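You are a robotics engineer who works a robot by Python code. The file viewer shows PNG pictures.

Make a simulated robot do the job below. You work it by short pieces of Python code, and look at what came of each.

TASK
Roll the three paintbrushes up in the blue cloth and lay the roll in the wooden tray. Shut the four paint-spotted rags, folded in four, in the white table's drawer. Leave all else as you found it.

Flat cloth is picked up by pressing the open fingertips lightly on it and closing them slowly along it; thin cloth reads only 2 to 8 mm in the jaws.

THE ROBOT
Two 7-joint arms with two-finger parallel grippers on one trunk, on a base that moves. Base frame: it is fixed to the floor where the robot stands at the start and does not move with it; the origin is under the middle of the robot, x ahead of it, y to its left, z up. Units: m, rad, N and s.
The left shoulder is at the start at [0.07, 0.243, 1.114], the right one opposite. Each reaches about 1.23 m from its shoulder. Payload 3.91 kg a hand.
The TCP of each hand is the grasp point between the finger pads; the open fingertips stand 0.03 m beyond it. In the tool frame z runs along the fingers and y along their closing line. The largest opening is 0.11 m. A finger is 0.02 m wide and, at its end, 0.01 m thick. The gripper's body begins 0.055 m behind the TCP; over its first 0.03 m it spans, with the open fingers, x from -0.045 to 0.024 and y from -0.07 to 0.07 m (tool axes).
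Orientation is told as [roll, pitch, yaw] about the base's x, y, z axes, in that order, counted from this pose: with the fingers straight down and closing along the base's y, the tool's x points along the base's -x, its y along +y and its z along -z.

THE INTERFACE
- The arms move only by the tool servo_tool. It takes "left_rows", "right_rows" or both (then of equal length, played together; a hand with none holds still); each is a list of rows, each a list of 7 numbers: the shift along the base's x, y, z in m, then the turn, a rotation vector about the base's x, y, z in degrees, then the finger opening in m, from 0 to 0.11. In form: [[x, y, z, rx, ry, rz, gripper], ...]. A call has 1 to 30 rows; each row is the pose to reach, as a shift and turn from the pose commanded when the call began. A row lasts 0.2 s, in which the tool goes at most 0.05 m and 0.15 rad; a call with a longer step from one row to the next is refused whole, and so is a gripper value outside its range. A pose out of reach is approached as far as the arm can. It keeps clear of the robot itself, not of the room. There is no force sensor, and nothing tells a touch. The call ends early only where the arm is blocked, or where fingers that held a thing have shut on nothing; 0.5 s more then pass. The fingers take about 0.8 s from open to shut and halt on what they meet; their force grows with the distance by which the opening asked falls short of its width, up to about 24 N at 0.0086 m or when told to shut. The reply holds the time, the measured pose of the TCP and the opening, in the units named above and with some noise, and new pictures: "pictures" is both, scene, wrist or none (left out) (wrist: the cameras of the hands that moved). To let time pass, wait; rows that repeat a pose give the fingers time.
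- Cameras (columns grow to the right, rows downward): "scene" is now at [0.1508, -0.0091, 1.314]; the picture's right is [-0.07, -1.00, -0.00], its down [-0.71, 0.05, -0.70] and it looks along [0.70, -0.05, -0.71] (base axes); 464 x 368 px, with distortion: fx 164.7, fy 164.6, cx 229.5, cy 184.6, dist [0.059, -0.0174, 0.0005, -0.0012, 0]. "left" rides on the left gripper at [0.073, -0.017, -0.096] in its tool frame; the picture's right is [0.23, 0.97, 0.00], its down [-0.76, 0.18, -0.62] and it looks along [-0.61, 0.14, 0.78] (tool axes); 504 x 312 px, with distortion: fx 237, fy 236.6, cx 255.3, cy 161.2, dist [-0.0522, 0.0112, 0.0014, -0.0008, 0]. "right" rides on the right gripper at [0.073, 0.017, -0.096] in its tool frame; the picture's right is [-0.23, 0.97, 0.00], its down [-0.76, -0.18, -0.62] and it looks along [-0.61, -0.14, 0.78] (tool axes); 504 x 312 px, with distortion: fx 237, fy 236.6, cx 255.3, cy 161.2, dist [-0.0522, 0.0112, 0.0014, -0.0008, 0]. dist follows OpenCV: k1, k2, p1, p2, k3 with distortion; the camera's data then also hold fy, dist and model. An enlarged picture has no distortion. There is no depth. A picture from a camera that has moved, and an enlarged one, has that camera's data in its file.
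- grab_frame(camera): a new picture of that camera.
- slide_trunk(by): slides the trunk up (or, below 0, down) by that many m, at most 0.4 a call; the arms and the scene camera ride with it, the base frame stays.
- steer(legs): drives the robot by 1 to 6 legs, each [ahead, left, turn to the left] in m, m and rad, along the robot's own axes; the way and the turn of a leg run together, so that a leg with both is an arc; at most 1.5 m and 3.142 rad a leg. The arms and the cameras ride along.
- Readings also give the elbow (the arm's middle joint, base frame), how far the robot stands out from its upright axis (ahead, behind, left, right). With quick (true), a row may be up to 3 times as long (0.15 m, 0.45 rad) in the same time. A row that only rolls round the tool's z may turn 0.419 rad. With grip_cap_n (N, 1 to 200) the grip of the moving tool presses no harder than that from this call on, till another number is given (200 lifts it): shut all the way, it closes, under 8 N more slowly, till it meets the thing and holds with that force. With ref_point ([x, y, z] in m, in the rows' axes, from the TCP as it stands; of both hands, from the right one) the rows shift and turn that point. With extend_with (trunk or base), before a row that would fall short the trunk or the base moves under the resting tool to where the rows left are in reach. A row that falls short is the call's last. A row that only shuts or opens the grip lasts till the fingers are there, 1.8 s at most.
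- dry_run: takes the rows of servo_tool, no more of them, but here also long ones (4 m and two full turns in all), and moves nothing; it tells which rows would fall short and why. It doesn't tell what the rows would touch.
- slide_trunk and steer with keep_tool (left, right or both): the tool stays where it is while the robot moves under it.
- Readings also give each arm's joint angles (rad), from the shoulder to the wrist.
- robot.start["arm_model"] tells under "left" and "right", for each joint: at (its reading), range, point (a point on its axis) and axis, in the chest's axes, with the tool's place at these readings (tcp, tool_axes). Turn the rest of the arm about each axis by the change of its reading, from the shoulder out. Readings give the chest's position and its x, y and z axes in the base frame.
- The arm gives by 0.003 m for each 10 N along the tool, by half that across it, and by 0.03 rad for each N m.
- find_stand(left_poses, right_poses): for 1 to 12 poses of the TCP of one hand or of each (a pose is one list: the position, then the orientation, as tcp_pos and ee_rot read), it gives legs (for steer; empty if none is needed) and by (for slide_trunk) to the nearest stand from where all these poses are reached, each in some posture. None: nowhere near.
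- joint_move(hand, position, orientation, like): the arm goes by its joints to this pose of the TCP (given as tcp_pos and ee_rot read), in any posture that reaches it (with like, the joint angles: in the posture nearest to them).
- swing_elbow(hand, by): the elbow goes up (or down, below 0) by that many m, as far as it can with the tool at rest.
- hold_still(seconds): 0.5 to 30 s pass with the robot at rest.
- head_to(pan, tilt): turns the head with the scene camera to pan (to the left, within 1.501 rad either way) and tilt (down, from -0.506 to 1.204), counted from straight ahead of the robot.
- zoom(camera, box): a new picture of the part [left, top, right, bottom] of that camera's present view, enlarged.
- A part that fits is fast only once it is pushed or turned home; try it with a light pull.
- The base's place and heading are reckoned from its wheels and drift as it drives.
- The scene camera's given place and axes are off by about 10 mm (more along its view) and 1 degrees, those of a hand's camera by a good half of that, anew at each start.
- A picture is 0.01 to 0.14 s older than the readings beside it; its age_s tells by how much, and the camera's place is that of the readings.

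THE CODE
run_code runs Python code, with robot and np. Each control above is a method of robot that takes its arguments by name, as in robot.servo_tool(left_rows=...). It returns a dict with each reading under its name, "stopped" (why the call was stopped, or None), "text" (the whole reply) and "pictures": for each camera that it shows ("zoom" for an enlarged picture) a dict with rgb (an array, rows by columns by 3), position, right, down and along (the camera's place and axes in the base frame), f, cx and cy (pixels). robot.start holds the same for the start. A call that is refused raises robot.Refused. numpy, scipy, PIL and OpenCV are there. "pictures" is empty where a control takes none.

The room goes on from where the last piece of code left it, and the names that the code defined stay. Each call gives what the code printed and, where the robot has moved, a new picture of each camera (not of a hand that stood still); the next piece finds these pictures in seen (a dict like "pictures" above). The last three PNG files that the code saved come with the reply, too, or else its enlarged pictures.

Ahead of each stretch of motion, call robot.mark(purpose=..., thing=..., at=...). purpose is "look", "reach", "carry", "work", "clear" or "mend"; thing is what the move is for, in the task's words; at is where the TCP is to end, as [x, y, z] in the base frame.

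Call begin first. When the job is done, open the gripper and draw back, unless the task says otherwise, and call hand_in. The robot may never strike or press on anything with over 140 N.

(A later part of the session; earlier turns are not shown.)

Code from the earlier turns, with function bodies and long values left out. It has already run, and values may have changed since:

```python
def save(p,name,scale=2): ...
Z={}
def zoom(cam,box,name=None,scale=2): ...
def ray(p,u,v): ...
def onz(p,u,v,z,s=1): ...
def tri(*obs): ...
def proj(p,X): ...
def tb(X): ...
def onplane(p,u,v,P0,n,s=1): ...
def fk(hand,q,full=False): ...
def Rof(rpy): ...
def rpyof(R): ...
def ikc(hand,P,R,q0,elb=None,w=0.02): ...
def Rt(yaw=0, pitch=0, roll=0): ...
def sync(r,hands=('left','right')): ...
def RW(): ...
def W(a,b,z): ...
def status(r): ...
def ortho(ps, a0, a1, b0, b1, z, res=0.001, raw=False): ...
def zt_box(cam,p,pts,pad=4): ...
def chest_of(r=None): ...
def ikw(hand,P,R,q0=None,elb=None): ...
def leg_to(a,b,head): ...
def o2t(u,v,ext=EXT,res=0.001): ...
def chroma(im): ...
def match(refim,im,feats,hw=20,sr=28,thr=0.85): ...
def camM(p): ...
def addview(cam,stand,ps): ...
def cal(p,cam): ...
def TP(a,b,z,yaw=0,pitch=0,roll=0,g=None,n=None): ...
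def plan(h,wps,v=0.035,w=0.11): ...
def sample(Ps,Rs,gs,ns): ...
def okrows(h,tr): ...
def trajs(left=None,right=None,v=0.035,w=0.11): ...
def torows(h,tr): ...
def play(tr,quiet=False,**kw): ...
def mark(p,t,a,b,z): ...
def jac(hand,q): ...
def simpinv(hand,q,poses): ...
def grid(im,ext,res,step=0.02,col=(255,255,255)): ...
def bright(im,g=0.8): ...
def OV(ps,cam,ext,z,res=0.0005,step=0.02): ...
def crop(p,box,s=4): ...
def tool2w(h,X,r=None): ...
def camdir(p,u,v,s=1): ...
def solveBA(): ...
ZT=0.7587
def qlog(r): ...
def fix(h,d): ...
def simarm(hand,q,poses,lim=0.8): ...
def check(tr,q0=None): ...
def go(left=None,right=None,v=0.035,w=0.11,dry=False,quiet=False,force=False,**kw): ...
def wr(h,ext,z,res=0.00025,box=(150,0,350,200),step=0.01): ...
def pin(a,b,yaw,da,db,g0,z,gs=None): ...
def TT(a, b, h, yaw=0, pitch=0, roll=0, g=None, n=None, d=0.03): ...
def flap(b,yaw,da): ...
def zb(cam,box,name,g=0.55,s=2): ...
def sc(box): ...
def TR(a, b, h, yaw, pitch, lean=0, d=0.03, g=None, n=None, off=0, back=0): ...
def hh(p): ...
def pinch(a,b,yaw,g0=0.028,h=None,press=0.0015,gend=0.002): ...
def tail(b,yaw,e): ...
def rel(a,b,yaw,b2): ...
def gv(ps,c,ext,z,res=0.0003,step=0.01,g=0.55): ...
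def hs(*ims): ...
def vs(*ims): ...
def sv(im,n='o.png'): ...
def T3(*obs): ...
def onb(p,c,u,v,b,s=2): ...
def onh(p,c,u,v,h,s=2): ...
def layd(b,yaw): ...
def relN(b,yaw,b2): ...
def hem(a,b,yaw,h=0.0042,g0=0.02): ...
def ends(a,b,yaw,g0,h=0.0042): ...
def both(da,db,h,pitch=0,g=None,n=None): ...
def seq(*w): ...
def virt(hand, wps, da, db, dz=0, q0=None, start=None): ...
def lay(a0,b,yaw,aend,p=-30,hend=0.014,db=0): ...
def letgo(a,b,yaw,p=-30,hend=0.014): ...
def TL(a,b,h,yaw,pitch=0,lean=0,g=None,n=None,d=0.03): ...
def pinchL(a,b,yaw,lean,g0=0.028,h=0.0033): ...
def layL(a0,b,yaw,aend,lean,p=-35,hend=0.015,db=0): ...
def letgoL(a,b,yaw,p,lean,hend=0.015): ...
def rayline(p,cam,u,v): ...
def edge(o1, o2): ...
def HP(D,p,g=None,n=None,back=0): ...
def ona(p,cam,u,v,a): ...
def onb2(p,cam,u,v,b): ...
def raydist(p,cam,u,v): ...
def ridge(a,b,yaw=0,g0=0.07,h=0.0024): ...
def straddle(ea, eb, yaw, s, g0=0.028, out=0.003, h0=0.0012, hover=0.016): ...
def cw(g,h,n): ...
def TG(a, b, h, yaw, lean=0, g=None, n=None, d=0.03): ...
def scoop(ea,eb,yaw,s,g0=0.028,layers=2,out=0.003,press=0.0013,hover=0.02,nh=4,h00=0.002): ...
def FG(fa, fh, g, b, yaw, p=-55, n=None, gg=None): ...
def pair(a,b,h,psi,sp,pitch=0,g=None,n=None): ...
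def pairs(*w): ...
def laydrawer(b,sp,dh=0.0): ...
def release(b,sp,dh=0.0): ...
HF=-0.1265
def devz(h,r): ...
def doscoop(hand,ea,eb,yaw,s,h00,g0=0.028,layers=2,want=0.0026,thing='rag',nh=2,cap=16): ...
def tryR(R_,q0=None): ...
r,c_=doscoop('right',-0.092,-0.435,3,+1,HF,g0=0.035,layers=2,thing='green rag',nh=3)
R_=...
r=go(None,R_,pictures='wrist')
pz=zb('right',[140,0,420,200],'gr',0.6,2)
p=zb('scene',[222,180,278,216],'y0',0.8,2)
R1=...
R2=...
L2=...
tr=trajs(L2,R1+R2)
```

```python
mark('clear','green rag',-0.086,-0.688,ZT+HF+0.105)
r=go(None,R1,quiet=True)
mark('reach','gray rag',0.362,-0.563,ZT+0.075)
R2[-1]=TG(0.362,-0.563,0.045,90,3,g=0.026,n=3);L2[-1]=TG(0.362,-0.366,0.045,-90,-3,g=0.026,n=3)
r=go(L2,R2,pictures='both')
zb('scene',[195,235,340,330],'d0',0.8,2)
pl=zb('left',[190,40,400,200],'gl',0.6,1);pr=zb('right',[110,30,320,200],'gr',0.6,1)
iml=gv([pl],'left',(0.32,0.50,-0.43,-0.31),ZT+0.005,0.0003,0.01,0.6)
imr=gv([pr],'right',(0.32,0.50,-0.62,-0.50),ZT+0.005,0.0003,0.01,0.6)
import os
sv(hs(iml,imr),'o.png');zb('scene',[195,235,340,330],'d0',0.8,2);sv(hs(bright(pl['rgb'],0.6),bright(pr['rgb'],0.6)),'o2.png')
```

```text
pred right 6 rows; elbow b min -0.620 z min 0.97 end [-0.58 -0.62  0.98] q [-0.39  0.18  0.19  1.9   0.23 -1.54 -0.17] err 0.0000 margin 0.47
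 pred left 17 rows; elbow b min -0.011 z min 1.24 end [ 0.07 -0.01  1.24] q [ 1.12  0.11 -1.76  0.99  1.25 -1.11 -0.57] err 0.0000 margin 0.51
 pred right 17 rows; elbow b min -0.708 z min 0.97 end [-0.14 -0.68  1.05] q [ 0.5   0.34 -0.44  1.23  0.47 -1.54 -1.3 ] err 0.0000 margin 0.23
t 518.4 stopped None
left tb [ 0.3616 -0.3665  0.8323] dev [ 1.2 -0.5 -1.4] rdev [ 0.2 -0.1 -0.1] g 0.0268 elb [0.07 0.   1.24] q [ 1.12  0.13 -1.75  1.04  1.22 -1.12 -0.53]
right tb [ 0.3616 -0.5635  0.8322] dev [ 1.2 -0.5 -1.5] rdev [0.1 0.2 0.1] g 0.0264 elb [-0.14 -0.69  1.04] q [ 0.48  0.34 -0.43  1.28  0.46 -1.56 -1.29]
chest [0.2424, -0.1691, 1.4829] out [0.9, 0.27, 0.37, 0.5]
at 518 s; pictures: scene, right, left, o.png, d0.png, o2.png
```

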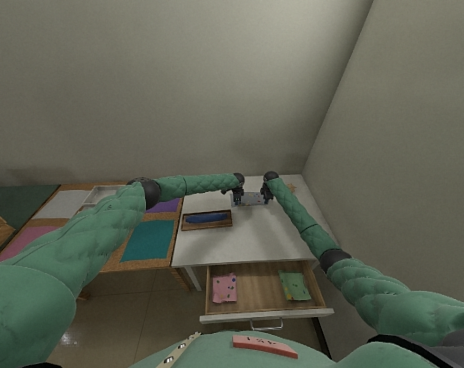

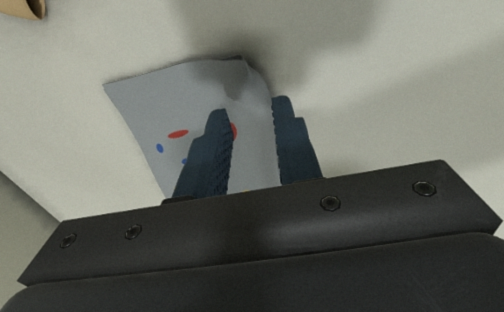

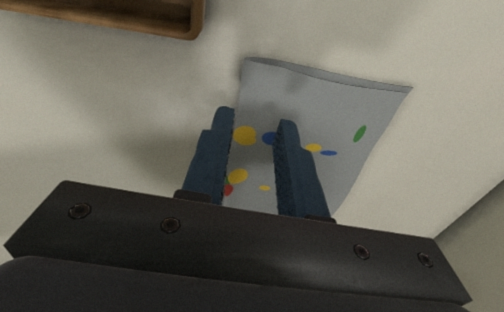

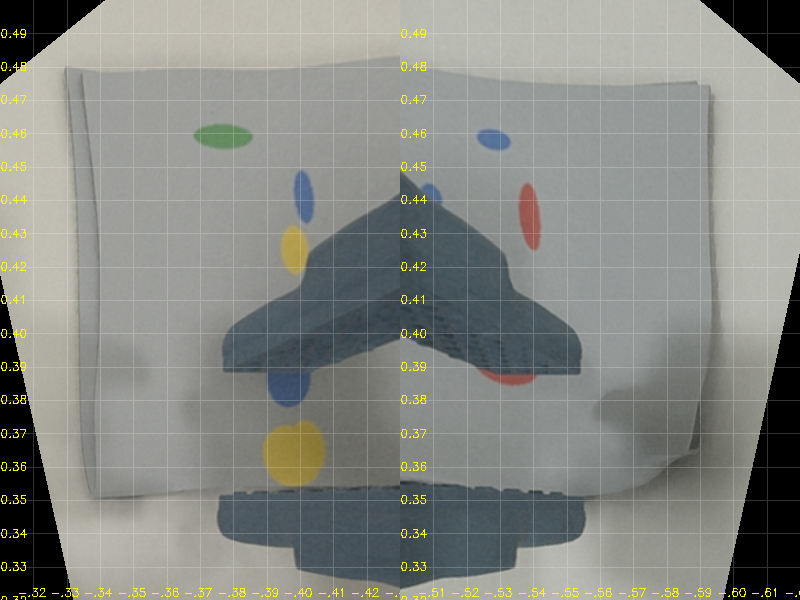

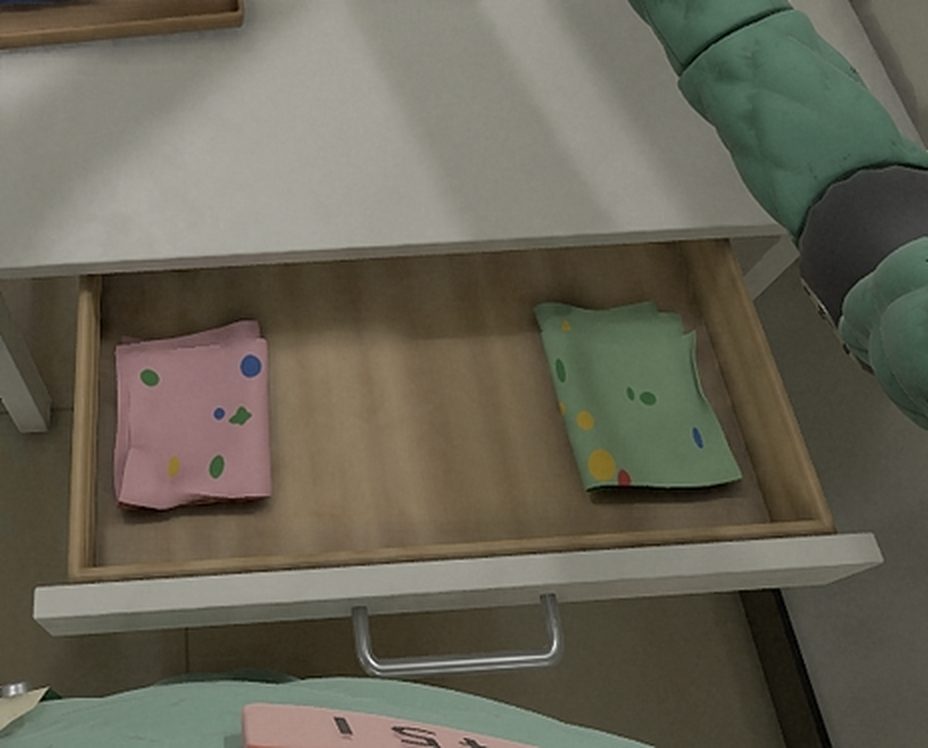

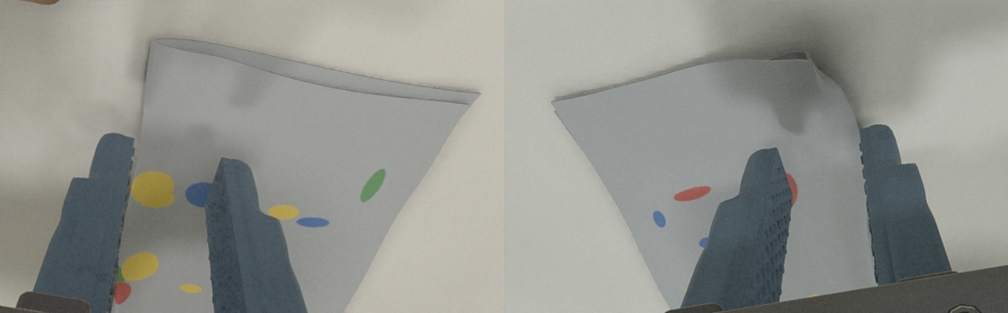

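```python
wl,cl=scoop(0.3515,-0.364,-90,-1,g0=0.024,layers=2,press=0.0014,hover=0.016,nh=2)
wr_,cr=scoop(0.351,-0.562,90,+1,g0=0.024,layers=2,press=0.0014,hover=0.016,nh=2)
print(cl,cr)
mark('reach','gray rag',cr[0],cr[1],ZT+0.032)
r=go(wl[:2],wr_[:2],grip_cap_n=16,quiet=True);dl,dr=devz('left',r),devz('right',r);print('touch',dl,dr)
assert 0.0002<dl<0.003 and 0.0002<dr<0.003
r=go(wl[2:],wr_[2:],quiet=True)
mark('carry','gray rag',0.375,-0.563,ZT+0.07)
r=go([TG(cl[0]+0.002,cl[1],0.004,-90,-10,n=1),TG(0.376,-0.364,0.04,-90,-3,n=3)],[TG(cr[0]+0.002,cr[1],0.004,90,10,n=1),TG(0.376,-0.563,0.04,90,3,n=3)],pictures='both')
zb('scene',[222,180,278,216],'y0',0.8,1)
```

```text
[ 0.3713 -0.364 ] [ 0.3708 -0.562 ]
 pred left 5 rows; elbow b min -0.020 z min 1.22 end [ 0.07 -0.02  1.22] q [ 1.07  0.09 -1.77  0.95  1.2  -1.06 -0.56] err 0.0000 margin 0.50
 pred right 5 rows; elbow b min -0.681 z min 1.04 end [-0.14 -0.68  1.04] q [ 0.47  0.32 -0.44  1.2   0.44 -1.45 -1.31] err 0.0000 margin 0.49
touch 0.0013190737300637911 0.0007190737300637462
 pred left 4 rows; elbow b min -0.021 z min 1.22 end [ 0.07 -0.01  1.22] q [ 1.09  0.11 -1.81  1.01  1.07 -0.98 -0.43] err 0.0000 margin 0.49
 pred right 4 rows; elbow b min -0.682 z min 1.03 end [-0.16 -0.68  1.03] q [ 0.43  0.33 -0.43  1.24  0.4  -1.33 -1.29] err 0.0000 margin 0.57
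 pred left 4 rows; elbow b min -0.022 z min 1.22 end [ 0.07 -0.02  1.24] q [ 1.11  0.1  -1.75  0.95  1.25 -1.11 -0.6 ] err 0.0000 margin 0.49
 pred right 4 rows; elbow b min -0.678 z min 1.03 end [-0.12 -0.68  1.05] q [ 0.52  0.32 -0.44  1.2   0.46 -1.52 -1.31] err 0.0000 margin 0.48
t 522.4 stopped None
left tb [ 0.3759 -0.3645  0.8277] dev [ 1.5 -0.5 -1. ] rdev [ 0.   0.3 -0. ] g 0.0022 elb [ 0.07 -0.01  1.24] q [ 1.12  0.11 -1.76  0.98  1.25 -1.11 -0.58]
right tb [ 0.3757 -0.563   0.8275] dev [ 1.2  0.  -1.2] rdev [-0.   0.   0.1] g 0.0022 elb [-0.13 -0.68  1.05] q [ 0.51  0.33 -0.44  1.23  0.46 -1.53 -1.3 ]
chest [0.2422, -0.1689, 1.4824] out [0.91, 0.27, 0.36, 0.49]
at 522 s; pictures: scene, right, left, y0.png
```

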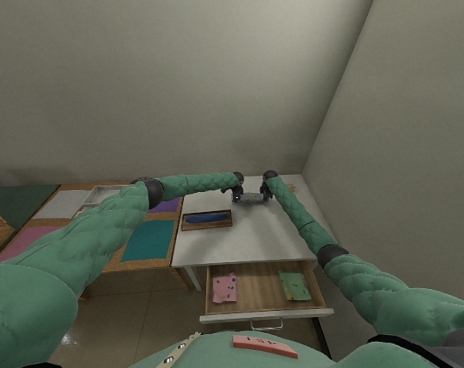

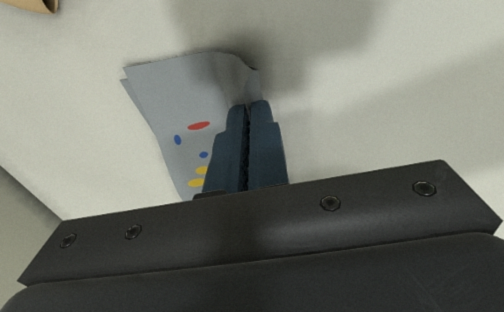

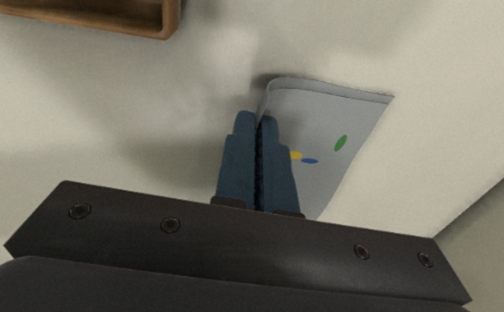

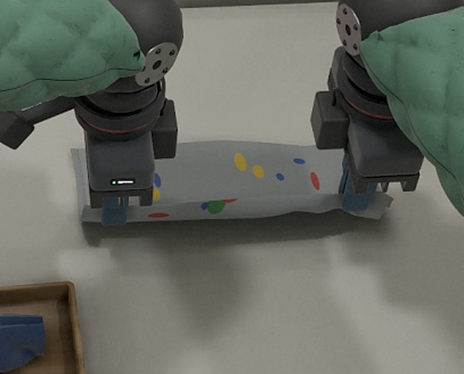

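```python
sp=0.200;bY=-0.337
mark('carry','gray rag',-0.04,bY-sp/2,ZT+0.085)
L_,R_=pairs((0.385,-0.468,0.09,90,sp,dict(pitch=-8,n=2)),(0.37,-0.478,0.138,90,sp,dict(pitch=-15,n=3)),(0.28,-0.485,0.148,90,sp,dict(pitch=-20,n=3)),(0.16,-0.47,0.146,90,sp,dict(pitch=-22,n=4)),(0.04,-0.39,0.14,90,sp,dict(pitch=-24,n=5)),(-0.03,-0.345,0.118,90,sp,dict(pitch=-22,n=3)),(-0.04,bY,0.06,90,sp,dict(pitch=-16,n=3)))
r=go(L_,R_,pictures='both')
zb('scene',[195,235,295,315],'g0',0.8,1)
```

```text
pred left 23 rows; elbow b min -0.004 z min 1.23 end [0.01 0.21 1.23] q [ 1.06  0.53 -2.1   2.1   0.46 -1.31  0.37] err 0.0000 margin 0.31
 pred right 23 rows; elbow b min -0.792 z min 0.99 end [-0.5  -0.73  0.99] q [-0.26  0.44 -0.51  2.17  0.07 -1.49 -0.92] err 0.0000 margin 0.23
t 527.5 stopped None
left tb [-0.0476 -0.2367  0.8475] dev [ 0.6  0.3 -0. ] rdev [ 0.2 -0.1 -0.1] g 0.0022 elb [-0.    0.21  1.23] q [ 1.05  0.53 -2.09  2.1   0.45 -1.32  0.36]
right tb [-0.047  -0.4366  0.8474] dev [ 1.3  0.4 -0.1] rdev [0.1 0.3 0.1] g 0.0022 elb [-0.51 -0.73  1.  ] q [-0.26  0.44 -0.5   2.17  0.07 -1.49 -0.93]
chest [0.2343, -0.1696, 1.4836] out [0.58, 0.27, 0.58, 0.55]
at 529 s; pictures: scene, right, left, g0.png
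```

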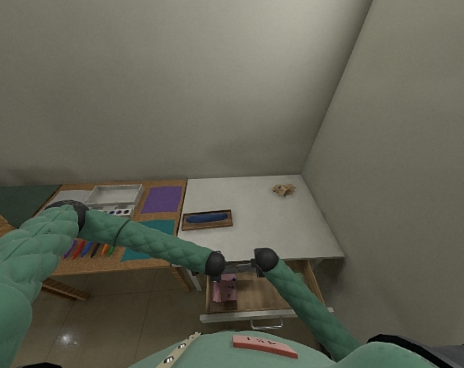

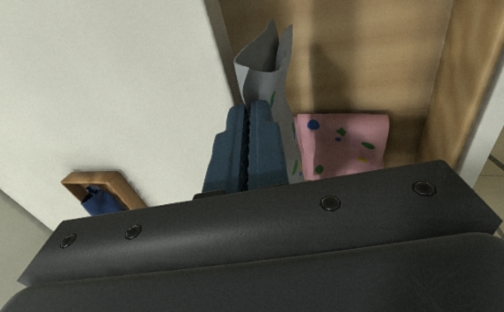

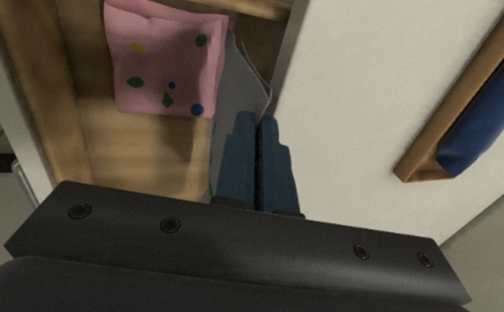

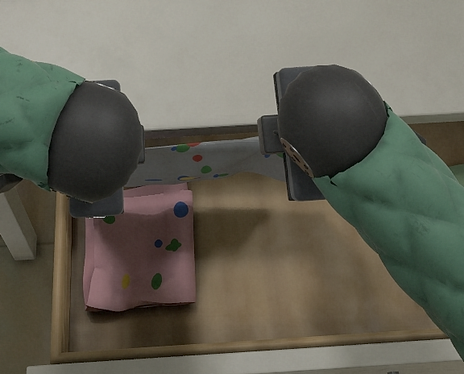

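```python
pr=seen['right'];pl=seen['left']
for uv in [(292,23),(275,20)]:
    print([onh(pr,'right',uv[0],uv[1],h,1).round(3) for h in (-0.045,-0.055)])
print([onh(pl,'left',230,30,h,1).round(3) for h in (-0.045,-0.055)])
a1=zb('right',[200,0,340,200],'gr',0.7,1);a2=zb('left',[180,0,320,200],'gl',0.7,1)
sv(hs(bright(a1['rgb'],0.7),bright(a2['rgb'],0.7)),'o.png')
```

```text
[array([-0.053, -0.464, -0.045]), array([-0.051, -0.463, -0.055])]
[array([-0.039, -0.469, -0.045]), array([-0.037, -0.468, -0.055])]
[array([-0.04 , -0.204, -0.045]), array([-0.037, -0.206, -0.055])]
at 529 s; pictures: gr.png, gl.png, o.png
```

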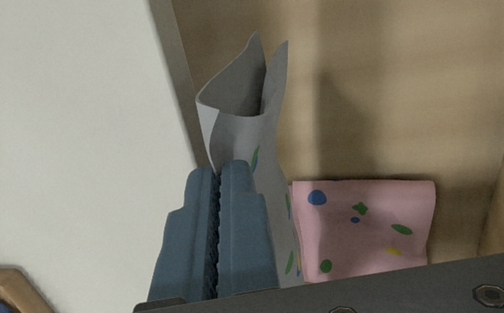

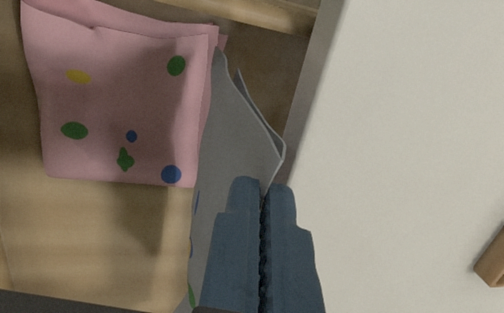

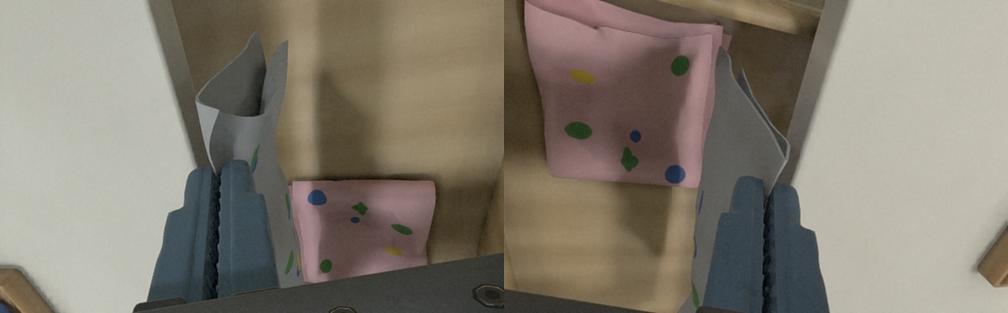

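```python
mark('carry','gray rag',-0.14,bY-sp/2,ZT-0.07)
P_=lambda a,h,p,n=2,g=None:(a,bY,h,90,sp,dict(pitch=p,n=n,g=g))
L_,R_=pairs(P_(-0.026,0.008,-10),P_(-0.037,-0.013,-10),P_(-0.062,-0.028,-10),P_(-0.088,-0.051,-9),P_(-0.112,-0.074,-6),P_(-0.131,-0.092,-4),P_(-0.140,-0.099,-3))
r=go(L_,R_,pictures='both')
zb('scene',[195,245,285,320],'g0',0.8,1)
```

```text
pred left 14 rows; elbow b min 0.177 z min 1.14 end [-0.05  0.18  1.14] q [ 0.85  0.46 -2.14  1.84  0.52 -1.1   0.32] err 0.0000 margin 0.42
 pred right 14 rows; elbow b min -0.722 z min 0.99 end [-0.55 -0.72  1.  ] q [-0.34  0.41 -0.54  1.91  0.12 -1.36 -0.94] err 0.0000 margin 0.43
t 532.5 stopped None
left tb [-0.141  -0.2367  0.6894] dev [ 0.6  0.3 -0.3] rdev [-0.  -0.2 -0.1] g 0.0022 elb [-0.05  0.18  1.14] q [ 0.86  0.46 -2.14  1.85  0.5  -1.1   0.32]
right tb [-0.1407 -0.4364  0.6892] dev [ 0.9  0.6 -0.5] rdev [0.2 0.  0.1] g 0.0022 elb [-0.55 -0.72  1.  ] q [-0.34  0.41 -0.54  1.92  0.12 -1.36 -0.94]
chest [0.233, -0.1704, 1.4828] out [0.53, 0.27, 0.55, 0.53]
at 533 s; pictures: scene, right, left, g0.png
```

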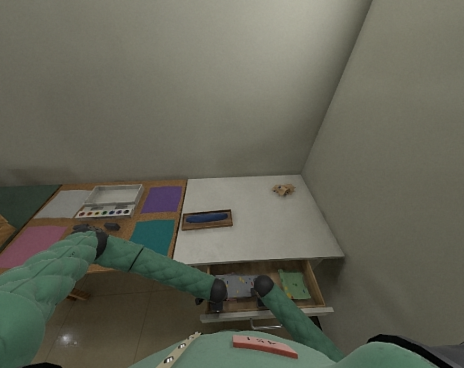

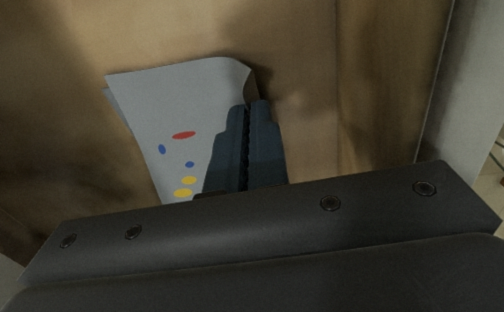

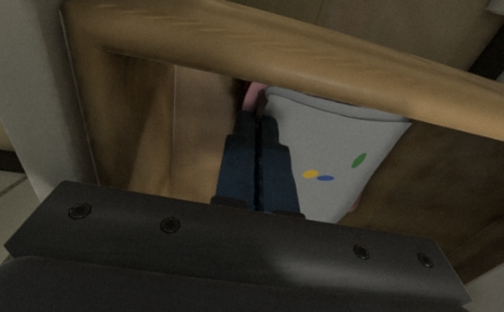

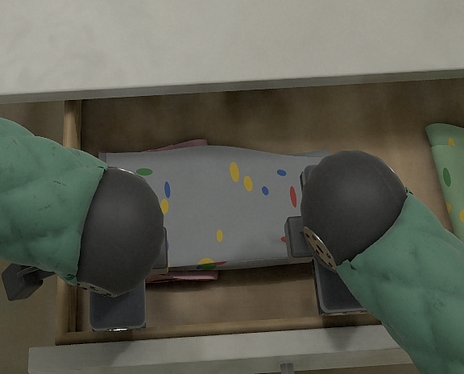

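```python
mark('clear','gray rag',-0.152,bY-sp/2,ZT-0.04)
L_,R_=pairs(P_(-0.140,-0.099,-3,1,0.016),P_(-0.143,-0.097,-3,1,0.024),P_(-0.152,-0.066,-4,3,0.026))
r=go(L_,R_,quiet=True)
mark('reach','gray rag',-0.09,-0.455,ZT+HF+0.09)
L_=[TT(-0.135,-0.237,0.0,-90,-5,n=2),TT(-0.05,-0.225,0.07,-90,-6,n=4),TT(0.09,-0.205,0.115,-90,-6,n=5),TT(0.11,-0.20,0.115,-90,-6,n=2)]
R_=[TT(-0.147,-0.44,-0.052,82,-4,n=2),TT(-0.125,-0.452,-0.048,50,-2,n=4),TT(-0.098,-0.456,-0.056,12,0,n=5),TG(-0.09,-0.456,HF+0.055,0,-2,g=0.028,n=2)]
r=go(L_,R_,pictures='both')
zb('scene',[195,245,285,320],'g0',0.8,2)
pr=seen['right'] if False else r['pictures']['right']
pz=zb('right',[140,0,380,170],'gr',0.6,1)
sv(hs(gv([pr,pz],'right',(-0.18,0.01,-0.50,-0.18),ZT+HF+0.003,0.0004,0.01,0.6)),'o.png')
```

```text
pred left 5 rows; elbow b min 0.177 z min 1.14 end [-0.05  0.19  1.15] q [ 0.87  0.48 -2.14  1.93  0.49 -1.16  0.35] err 0.0000 margin 0.42
 pred right 5 rows; elbow b min -0.726 z min 1.00 end [-0.56 -0.73  1.01] q [-0.37  0.43 -0.53  1.99  0.11 -1.4  -0.92] err 0.0000 margin 0.52
 pred left 13 rows; elbow b min 0.198 z min 1.16 end [0.02 0.24 1.32] q [ 1.24  0.6  -1.98  1.92  0.95 -1.14 -0.02] err 0.0000 margin 0.41
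 pred right 13 rows; elbow b min -0.721 z min 0.97 end [-0.59 -0.48  0.97] q [-0.4  -0.08 -0.04  1.91 -0.05 -1.51  0.02] err 0.0000 margin 0.32
t 538.8 stopped None
left tb [ 0.1074 -0.1997  0.9029] dev [ 0.5  0.3 -0.6] rdev [-0.  -0.  -0.1] g 0.0244 elb [0.02 0.24 1.32] q [ 1.24  0.6  -1.98  1.94  0.94 -1.14 -0.01]
right tb [-0.0893 -0.456   0.7171] dev [ 0.7  1.  -0.1] rdev [0.  0.  0.1] g 0.0284 elb [-0.59 -0.49  0.97] q [-0.4  -0.06 -0.06  1.92 -0.04 -1.51  0.04]
chest [0.2336, -0.1675, 1.4831] out [0.64, 0.27, 0.61, 0.31]
at 539 s; pictures: scene, right, left, g0.png, gr.png, o.png
```

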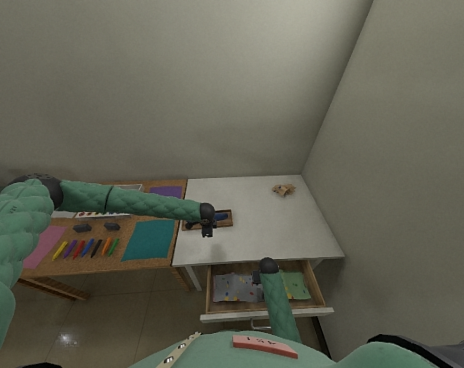

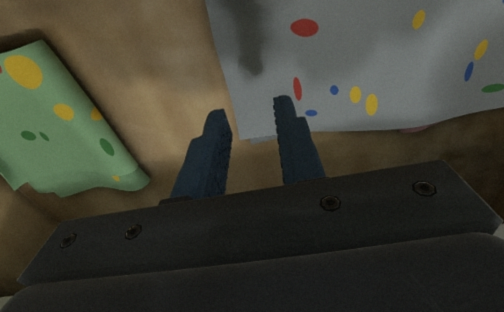

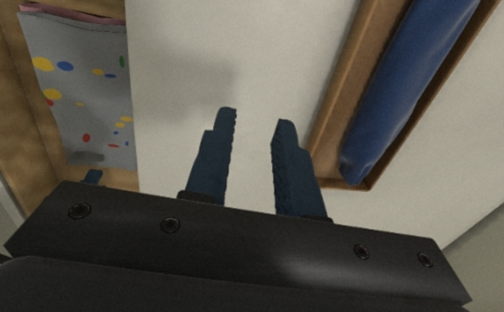

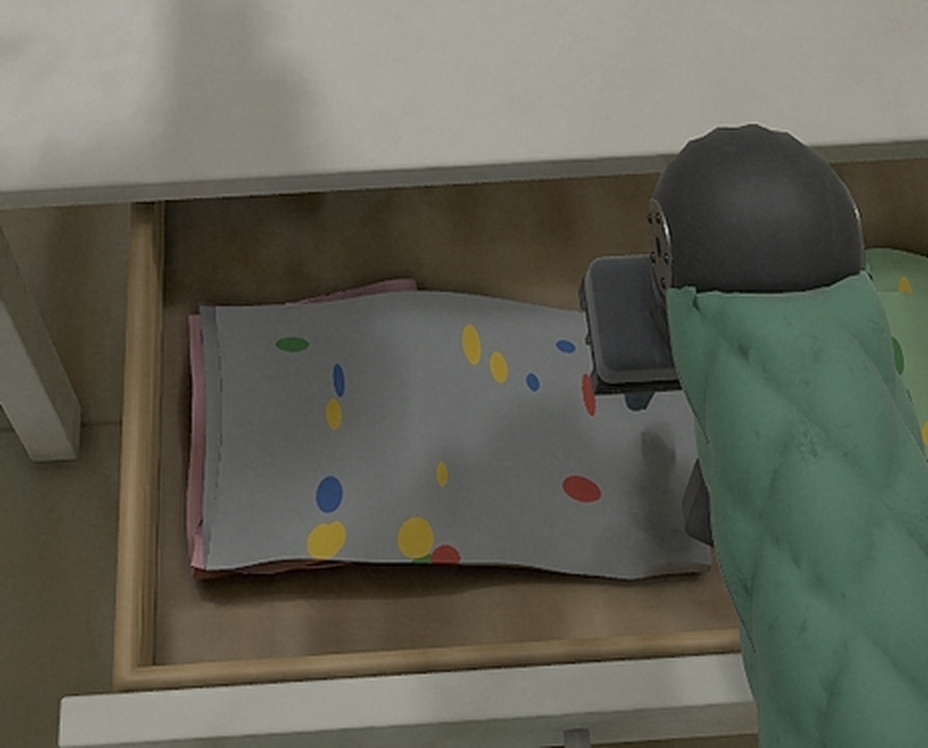

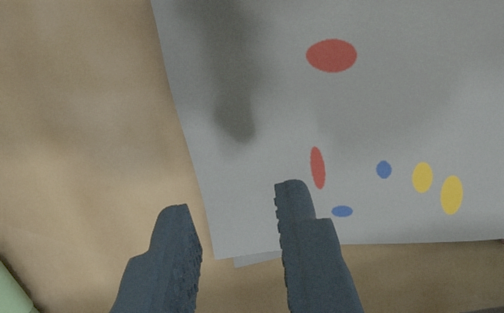

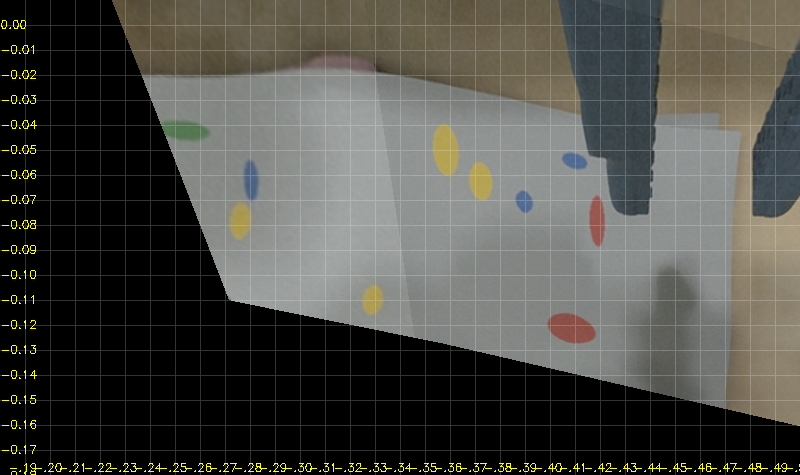

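```python
r,c_=doscoop('right',-0.102,-0.472,-3,-1,HF,g0=0.028,layers=2,thing='gray rag',nh=2)
print(c_,r['right_grip_width'])
mark('work','gray rag',-0.092,-0.23,ZT+HF+0.066)
r=go(None,[TG(c_[0],c_[1],HF+0.006,-3,-11,n=1),TG(-0.101,-0.44,HF+0.04,-3,-5,n=3)],pictures='wrist')
pz=zb('right',[120,0,360,170],'gr',0.6,2)
```

```text
pred right 5 rows; elbow b min -0.485 z min 0.97 end [-0.59 -0.48  0.97] q [-0.4  -0.06 -0.02  1.8   0.01 -1.39  0.05] err 0.0000 margin 0.34
touch 0.0028
 pred right 4 rows; elbow b min -0.486 z min 0.97 end [-0.59 -0.49  0.97] q [-0.4  -0.06  0.01  1.79  0.17 -1.39 -0.01] err 0.0000 margin 0.34
t 541.6 stopped None
left tb [ 0.1074 -0.1994  0.9025] dev [ 0.5  0.6 -1. ] rdev [-0.  -0.  -0.1] g 0.0244 elb [0.02 0.24 1.32] q [ 1.24  0.6  -1.98  1.94  0.94 -1.14 -0.01]
right tb [-0.0998 -0.4556  0.6647] dev [ 1.3 -0.2  1.8] rdev [-0.2 -0.3 -0. ] g 0.0024 elb [-0.59 -0.49  0.97] q [-0.41 -0.06  0.    1.81  0.16 -1.39 -0.  ]
chest [0.2332, -0.1677, 1.4831] out [0.64, 0.27, 0.61, 0.31]
[-0.1008 -0.4482] 0.0024
 pred right 4 rows; elbow b min -0.485 z min 0.97 end [-0.6  -0.47  0.98] q [-0.42 -0.08 -0.05  1.89 -0.   -1.47  0.07] err 0.0000 margin 0.32
t 543.0 stopped None
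left tb [ 0.1073 -0.1995  0.9026] dev [ 0.4  0.5 -0.9] rdev [-0.  -0.  -0.1] g 0.0244 elb [0.02 0.24 1.32] q [ 1.24  0.6  -1.98  1.94  0.94 -1.14 -0.01]
right tb [-0.1008 -0.4423  0.7019] dev [ 0.4  0.3 -0.2] rdev [ 0.2 -0.  -0.1] g 0.0026 elb [-0.6  -0.49  0.98] q [-0.42 -0.05 -0.07  1.9   0.02 -1.47  0.1 ]
chest [0.2333, -0.1673, 1.4828] out [0.64, 0.27, 0.61, 0.31]
at 543 s; pictures: scene, right, gr.png
```

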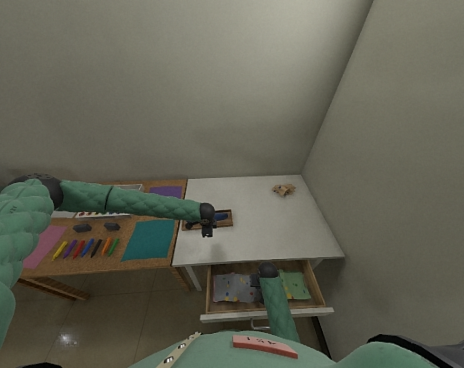

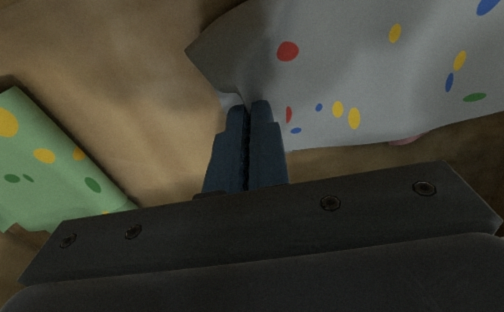

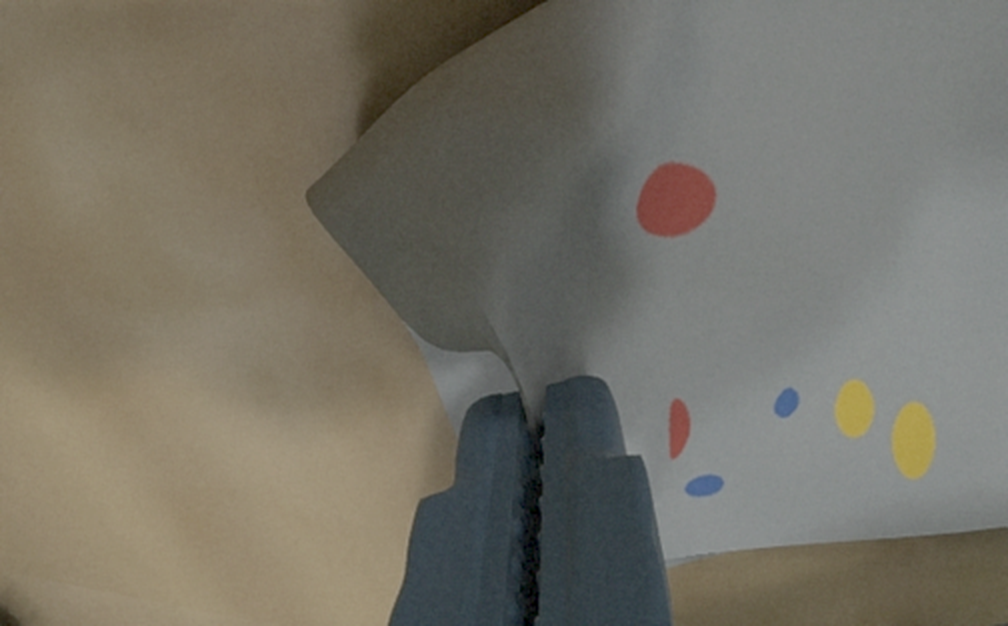

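```python
a1=zb('left',[30,100,170,230],'gl',0.6,2)
a2=zb('right',[190,50,290,150],'gr',0.6,2)
sv(gv([Z['gr']],'right',(-0.13,-0.02,-0.50,-0.40),ZT+HF+0.002,0.0002,0.01,0.6),'o.png')
```

```text
at 543 s; pictures: gl.png, gr.png, o.png
```

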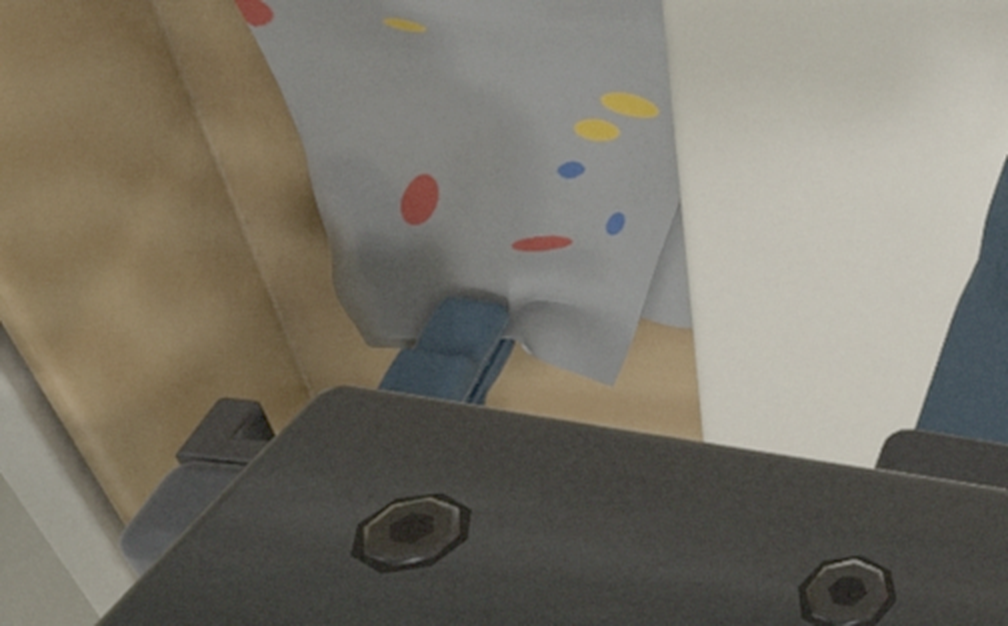

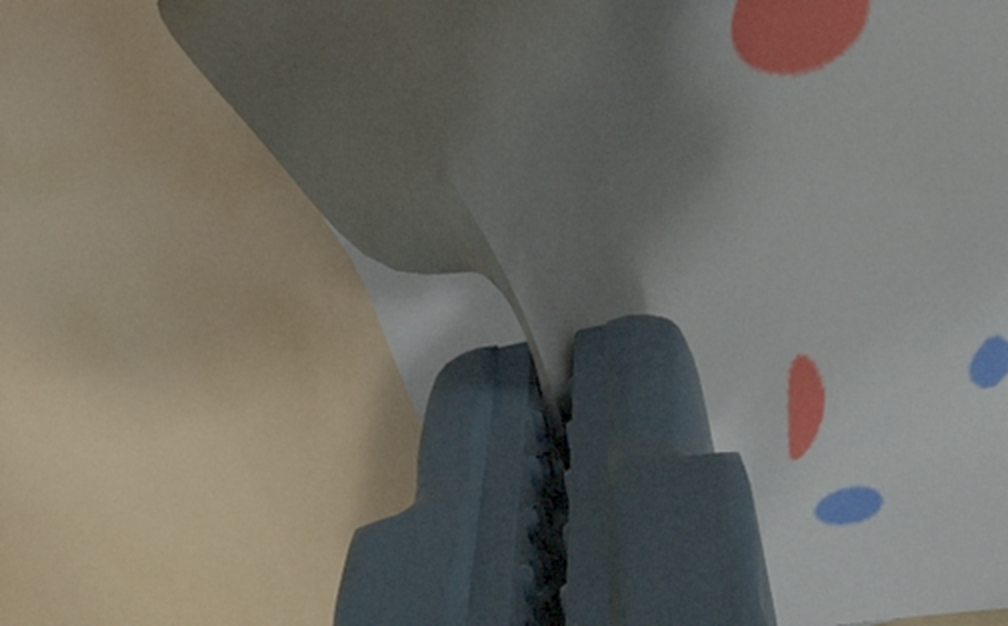

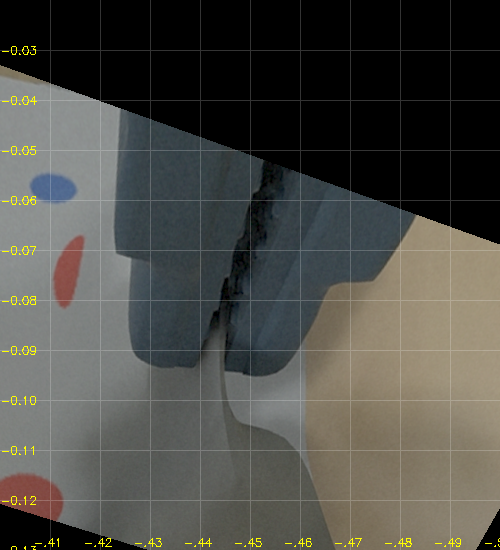

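```python
mark('mend','gray rag',-0.101,-0.45,ZT+HF+0.06)
r=go(None,[TG(-0.101,-0.437,HF+0.009,-3,-5,n=3),TG(-0.101,-0.438,HF+0.009,-3,-5,g=0.016,n=1),TG(-0.101,-0.441,HF+0.013,-3,-5,g=0.028,n=1),TG(-0.101,-0.45,HF+0.03,-3,-4,g=0.032,n=2)],pictures='wrist')
pz=zb('right',[140,0,340,170],'gr',0.6,2)
sv(gv([Z['gr']],'right',(-0.17,-0.02,-0.50,-0.38),ZT+HF+0.002,0.0002,0.01,0.6),'o.png')
```

```text
pred right 7 rows; elbow b min -0.492 z min 0.97 end [-0.59 -0.49  0.97] q [-0.41 -0.04 -0.06  1.87  0.01 -1.45  0.09] err 0.0000 margin 0.35
t 545.4 stopped None
left tb [ 0.1074 -0.1996  0.9025] dev [ 0.6  0.4 -1. ] rdev [-0.  -0.  -0.1] g 0.0244 elb [0.02 0.24 1.32] q [ 1.24  0.6  -1.98  1.94  0.94 -1.14 -0.01]
right tb [-0.1003 -0.4517  0.6925] dev [0.9 0.4 0.4] rdev [ 0.2 -0.1 -0.1] g 0.0326 elb [-0.6  -0.49  0.98] q [-0.42 -0.04 -0.07  1.88  0.01 -1.45  0.1 ]
chest [0.2335, -0.1675, 1.4828] out [0.64, 0.27, 0.61, 0.31]
at 545 s; pictures: scene, right, gr.png, o.png
```

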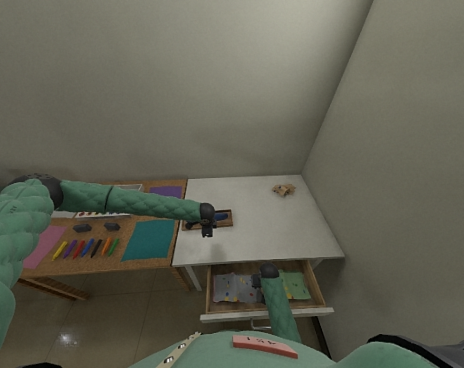

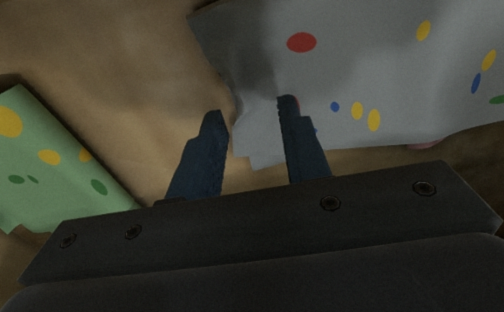

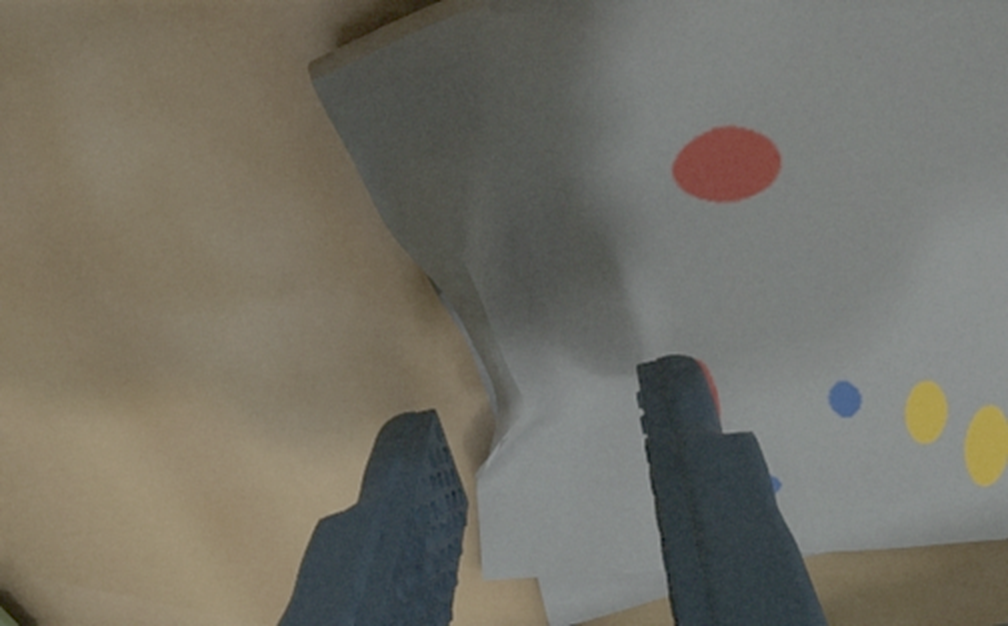

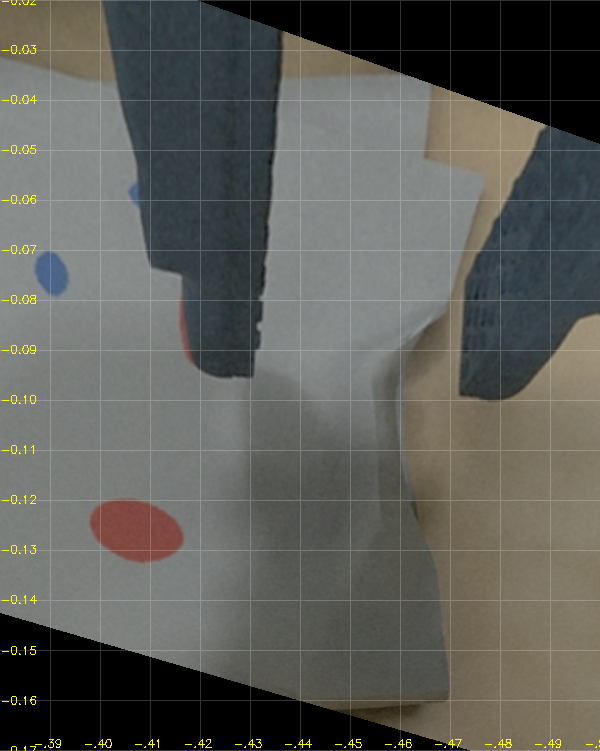

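```python
def slidescoop(hand,ea,eb,yaw,s,h00,g0=0.029,slide=0.009,press=0.002,want=0.0027,nh=1):
    G=lambda w,**k: go(w,None,**k) if hand=='left' else go(None,w,**k)
    nrm=s*np.array([-np.sin(np.radians(yaw)),np.cos(np.radians(yaw))])
    w0,_=scoop(ea+slide*nrm[0],eb+slide*nrm[1],yaw,s,g0=g0,layers=2,press=press,h00=h00,nh=nh,hover=0.014)
    r=G(w0[:2],quiet=True,grip_cap_n=16);d=devz(hand,r);print('touch',round(d,4))
    corr=np.clip(want-d,-0.002,0.002)
    w,c_=scoop(ea,eb,yaw,s,g0=g0,layers=2,press=press+corr,h00=h00)
    r=G([dict(w[1],n=2)]+w[2:]);return r,c_
mark('mend','gray rag',-0.106,-0.437,ZT+HF+0.033)
r,c_=slidescoop('right',-0.106,-0.462,0,-1,HF)
print(c_,r['right_grip_width'])
mark('work','gray rag',-0.092,-0.23,ZT+HF+0.066)
r=go(None,[TG(c_[0],c_[1],HF+0.006,0,-11,n=1),TG(-0.104,-0.43,HF+0.04,0,-5,n=3)],pictures='wrist')
pz=zb('right',[120,0,360,170],'gr',0.6,2);a1=zb('left',[30,100,170,230],'gl',0.6,2)
```

```text
pred right 4 rows; elbow b min -0.508 z min 0.97 end [-0.59 -0.51  0.97] q [-0.41 -0.01 -0.07  1.8   0.03 -1.4   0.05] err 0.0000 margin 0.39
touch 0.0028
 pred right 6 rows; elbow b min -0.505 z min 0.97 end [-0.59 -0.51  0.97] q [-0.41 -0.02 -0.05  1.8   0.18 -1.39  0.  ] err 0.0000 margin 0.38
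t 548.2 stopped None
left tb [ 0.1074 -0.1996  0.9024] dev [ 0.6  0.4 -1.1] rdev [-0.  -0.  -0.1] g 0.0244 elb [0.02 0.24 1.32] q [ 1.24  0.6  -1.98  1.94  0.94 -1.14 -0.01]
right tb [-0.1044 -0.4447  0.6647] dev [ 1.6 -0.3  1.8] rdev [-0.2 -0.   0.1] g 0.0024 elb [-0.59 -0.51  0.97] q [-0.41 -0.02 -0.05  1.81  0.17 -1.39  0.01]
chest [0.2333, -0.1682, 1.4828] out [0.64, 0.27, 0.61, 0.31]
[-0.106  -0.4372] 0.0024
 pred right 4 rows; elbow b min -0.505 z min 0.97 end [-0.6  -0.49  0.97] q [-0.42 -0.04 -0.1   1.89  0.02 -1.47  0.08] err 0.0000 margin 0.37
t 549.4 stopped None
left tb [ 0.1074 -0.1995  0.9026] dev [ 0.5  0.5 -0.9] rdev [-0.  -0.  -0.1] g 0.0244 elb [0.02 0.24 1.32] q [ 1.24  0.6  -1.98  1.94  0.94 -1.14 -0.01]
right tb [-0.1028 -0.4328  0.7026] dev [ 1.2 -0.2  0.5] rdev [0.2 0.2 0.1] g 0.0026 elb [-0.6  -0.5   0.98] q [-0.42 -0.04 -0.1   1.9   0.02 -1.47  0.08]
chest [0.2333, -0.1672, 1.4828] out [0.64, 0.27, 0.61, 0.31]
at 549 s; pictures: scene, right, gr.png, gl.png
```

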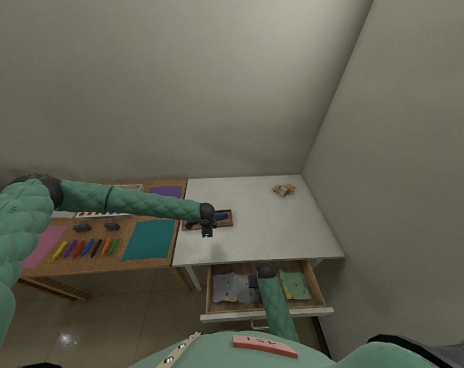

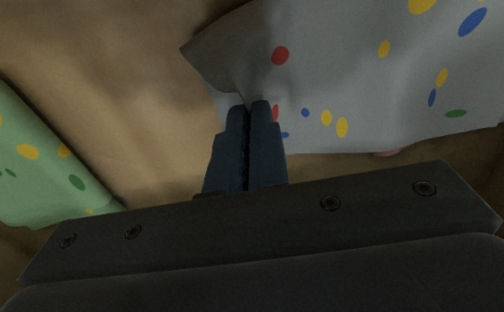

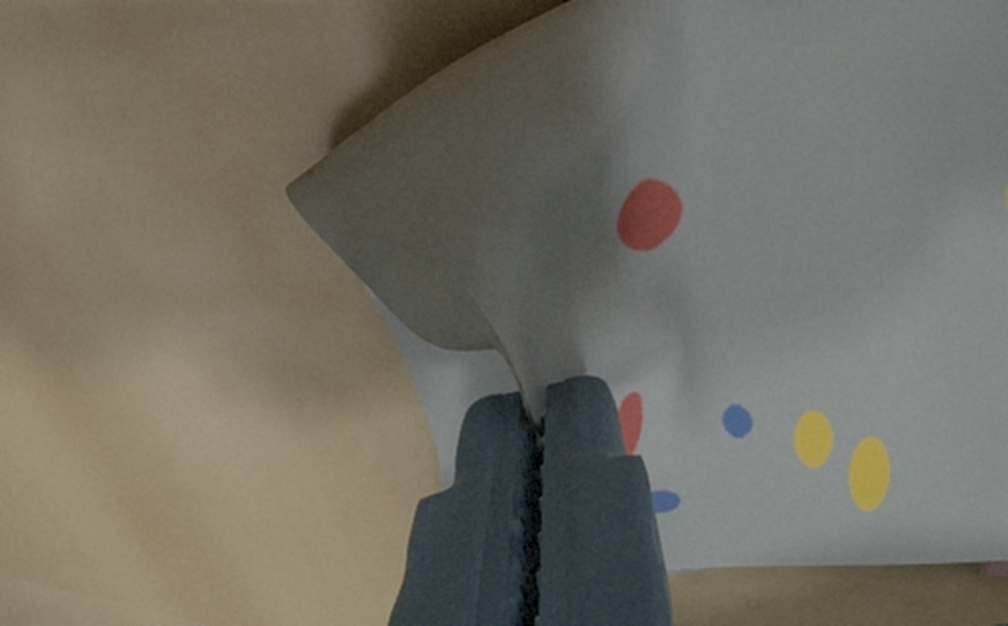

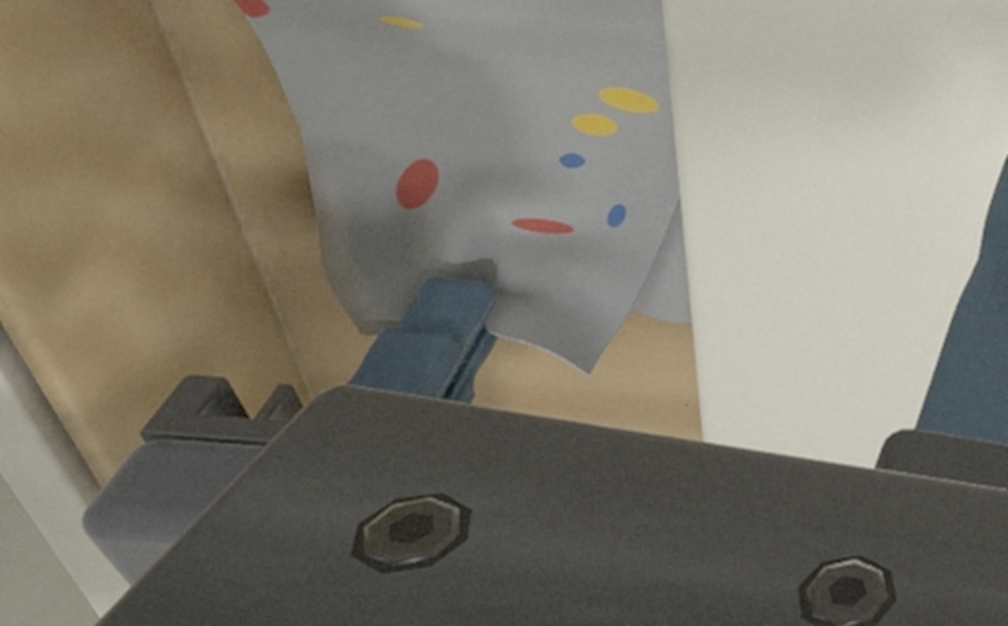

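```python
def inn(a,bin_,hin,g,lean,s=-1,n=1,gg=None,yaw=0):
    # pose by the inner finger's pad face; s: side (in b) of the outer finger; lean>0 lifts the outer finger
    le=np.radians(lean);return TG(a,bin_+s*g/2*np.cos(le),hin+(g/2+0.007)*abs(np.sin(le)) if lean>=0 else hin+(g/2+0.007)*np.sin(le),yaw,-s*lean,g=g if gg is None else gg,n=n)
mark('mend','gray rag',-0.10,-0.437,ZT+HF+0.035)
a_=-0.100;bi=-0.417;hi=HF+0.0022
R_=[inn(a_,bi,HF+0.014,0.003,4,n=2,gg=0.0),inn(a_,bi,hi,0.003,10,n=2,gg=0.0),inn(a_,bi,hi,0.014,12,n=1),inn(a_,bi,hi,0.026,12,n=1),inn(a_,bi,hi,0.038,12,n=1),inn(a_,bi,hi,0.038,11,n=1)]
r=go(None,R_,pictures='wrist')
pz=zb('right',[140,0,340,170],'gr',0.6,2)
sv(gv([Z['gr']],'right',(-0.17,-0.02,-0.50,-0.38),ZT+HF+0.002,0.0002,0.01,0.6),'o.png');a1=zb('left',[30,100,170,230],'gl',0.6,2)
```

```text
pred right 8 rows; elbow b min -0.486 z min 0.97 end [-0.58 -0.48  0.97] q [-0.38 -0.05 -0.19  1.78 -0.3  -1.45  0.2 ] err 0.0000 margin 0.34
t 551.3 stopped None
left tb [ 0.1073 -0.1996  0.9025] dev [ 0.5  0.4 -1. ] rdev [-0.  -0.  -0.1] g 0.0244 elb [0.02 0.24 1.32] q [ 1.24  0.6  -1.98  1.94  0.94 -1.14 -0.01]
right tb [-0.099  -0.4289  0.6699] dev [1.  1.  1.1] rdev [-0.  -0.   0.1] g 0.0376 elb [-0.58 -0.5   0.97] q [-0.39 -0.03 -0.21  1.79 -0.3  -1.46  0.23]
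chest [0.2334, -0.1671, 1.483] out [0.64, 0.27, 0.61, 0.31]
at 551 s; pictures: scene, right, gr.png, o.png, gl.png
```

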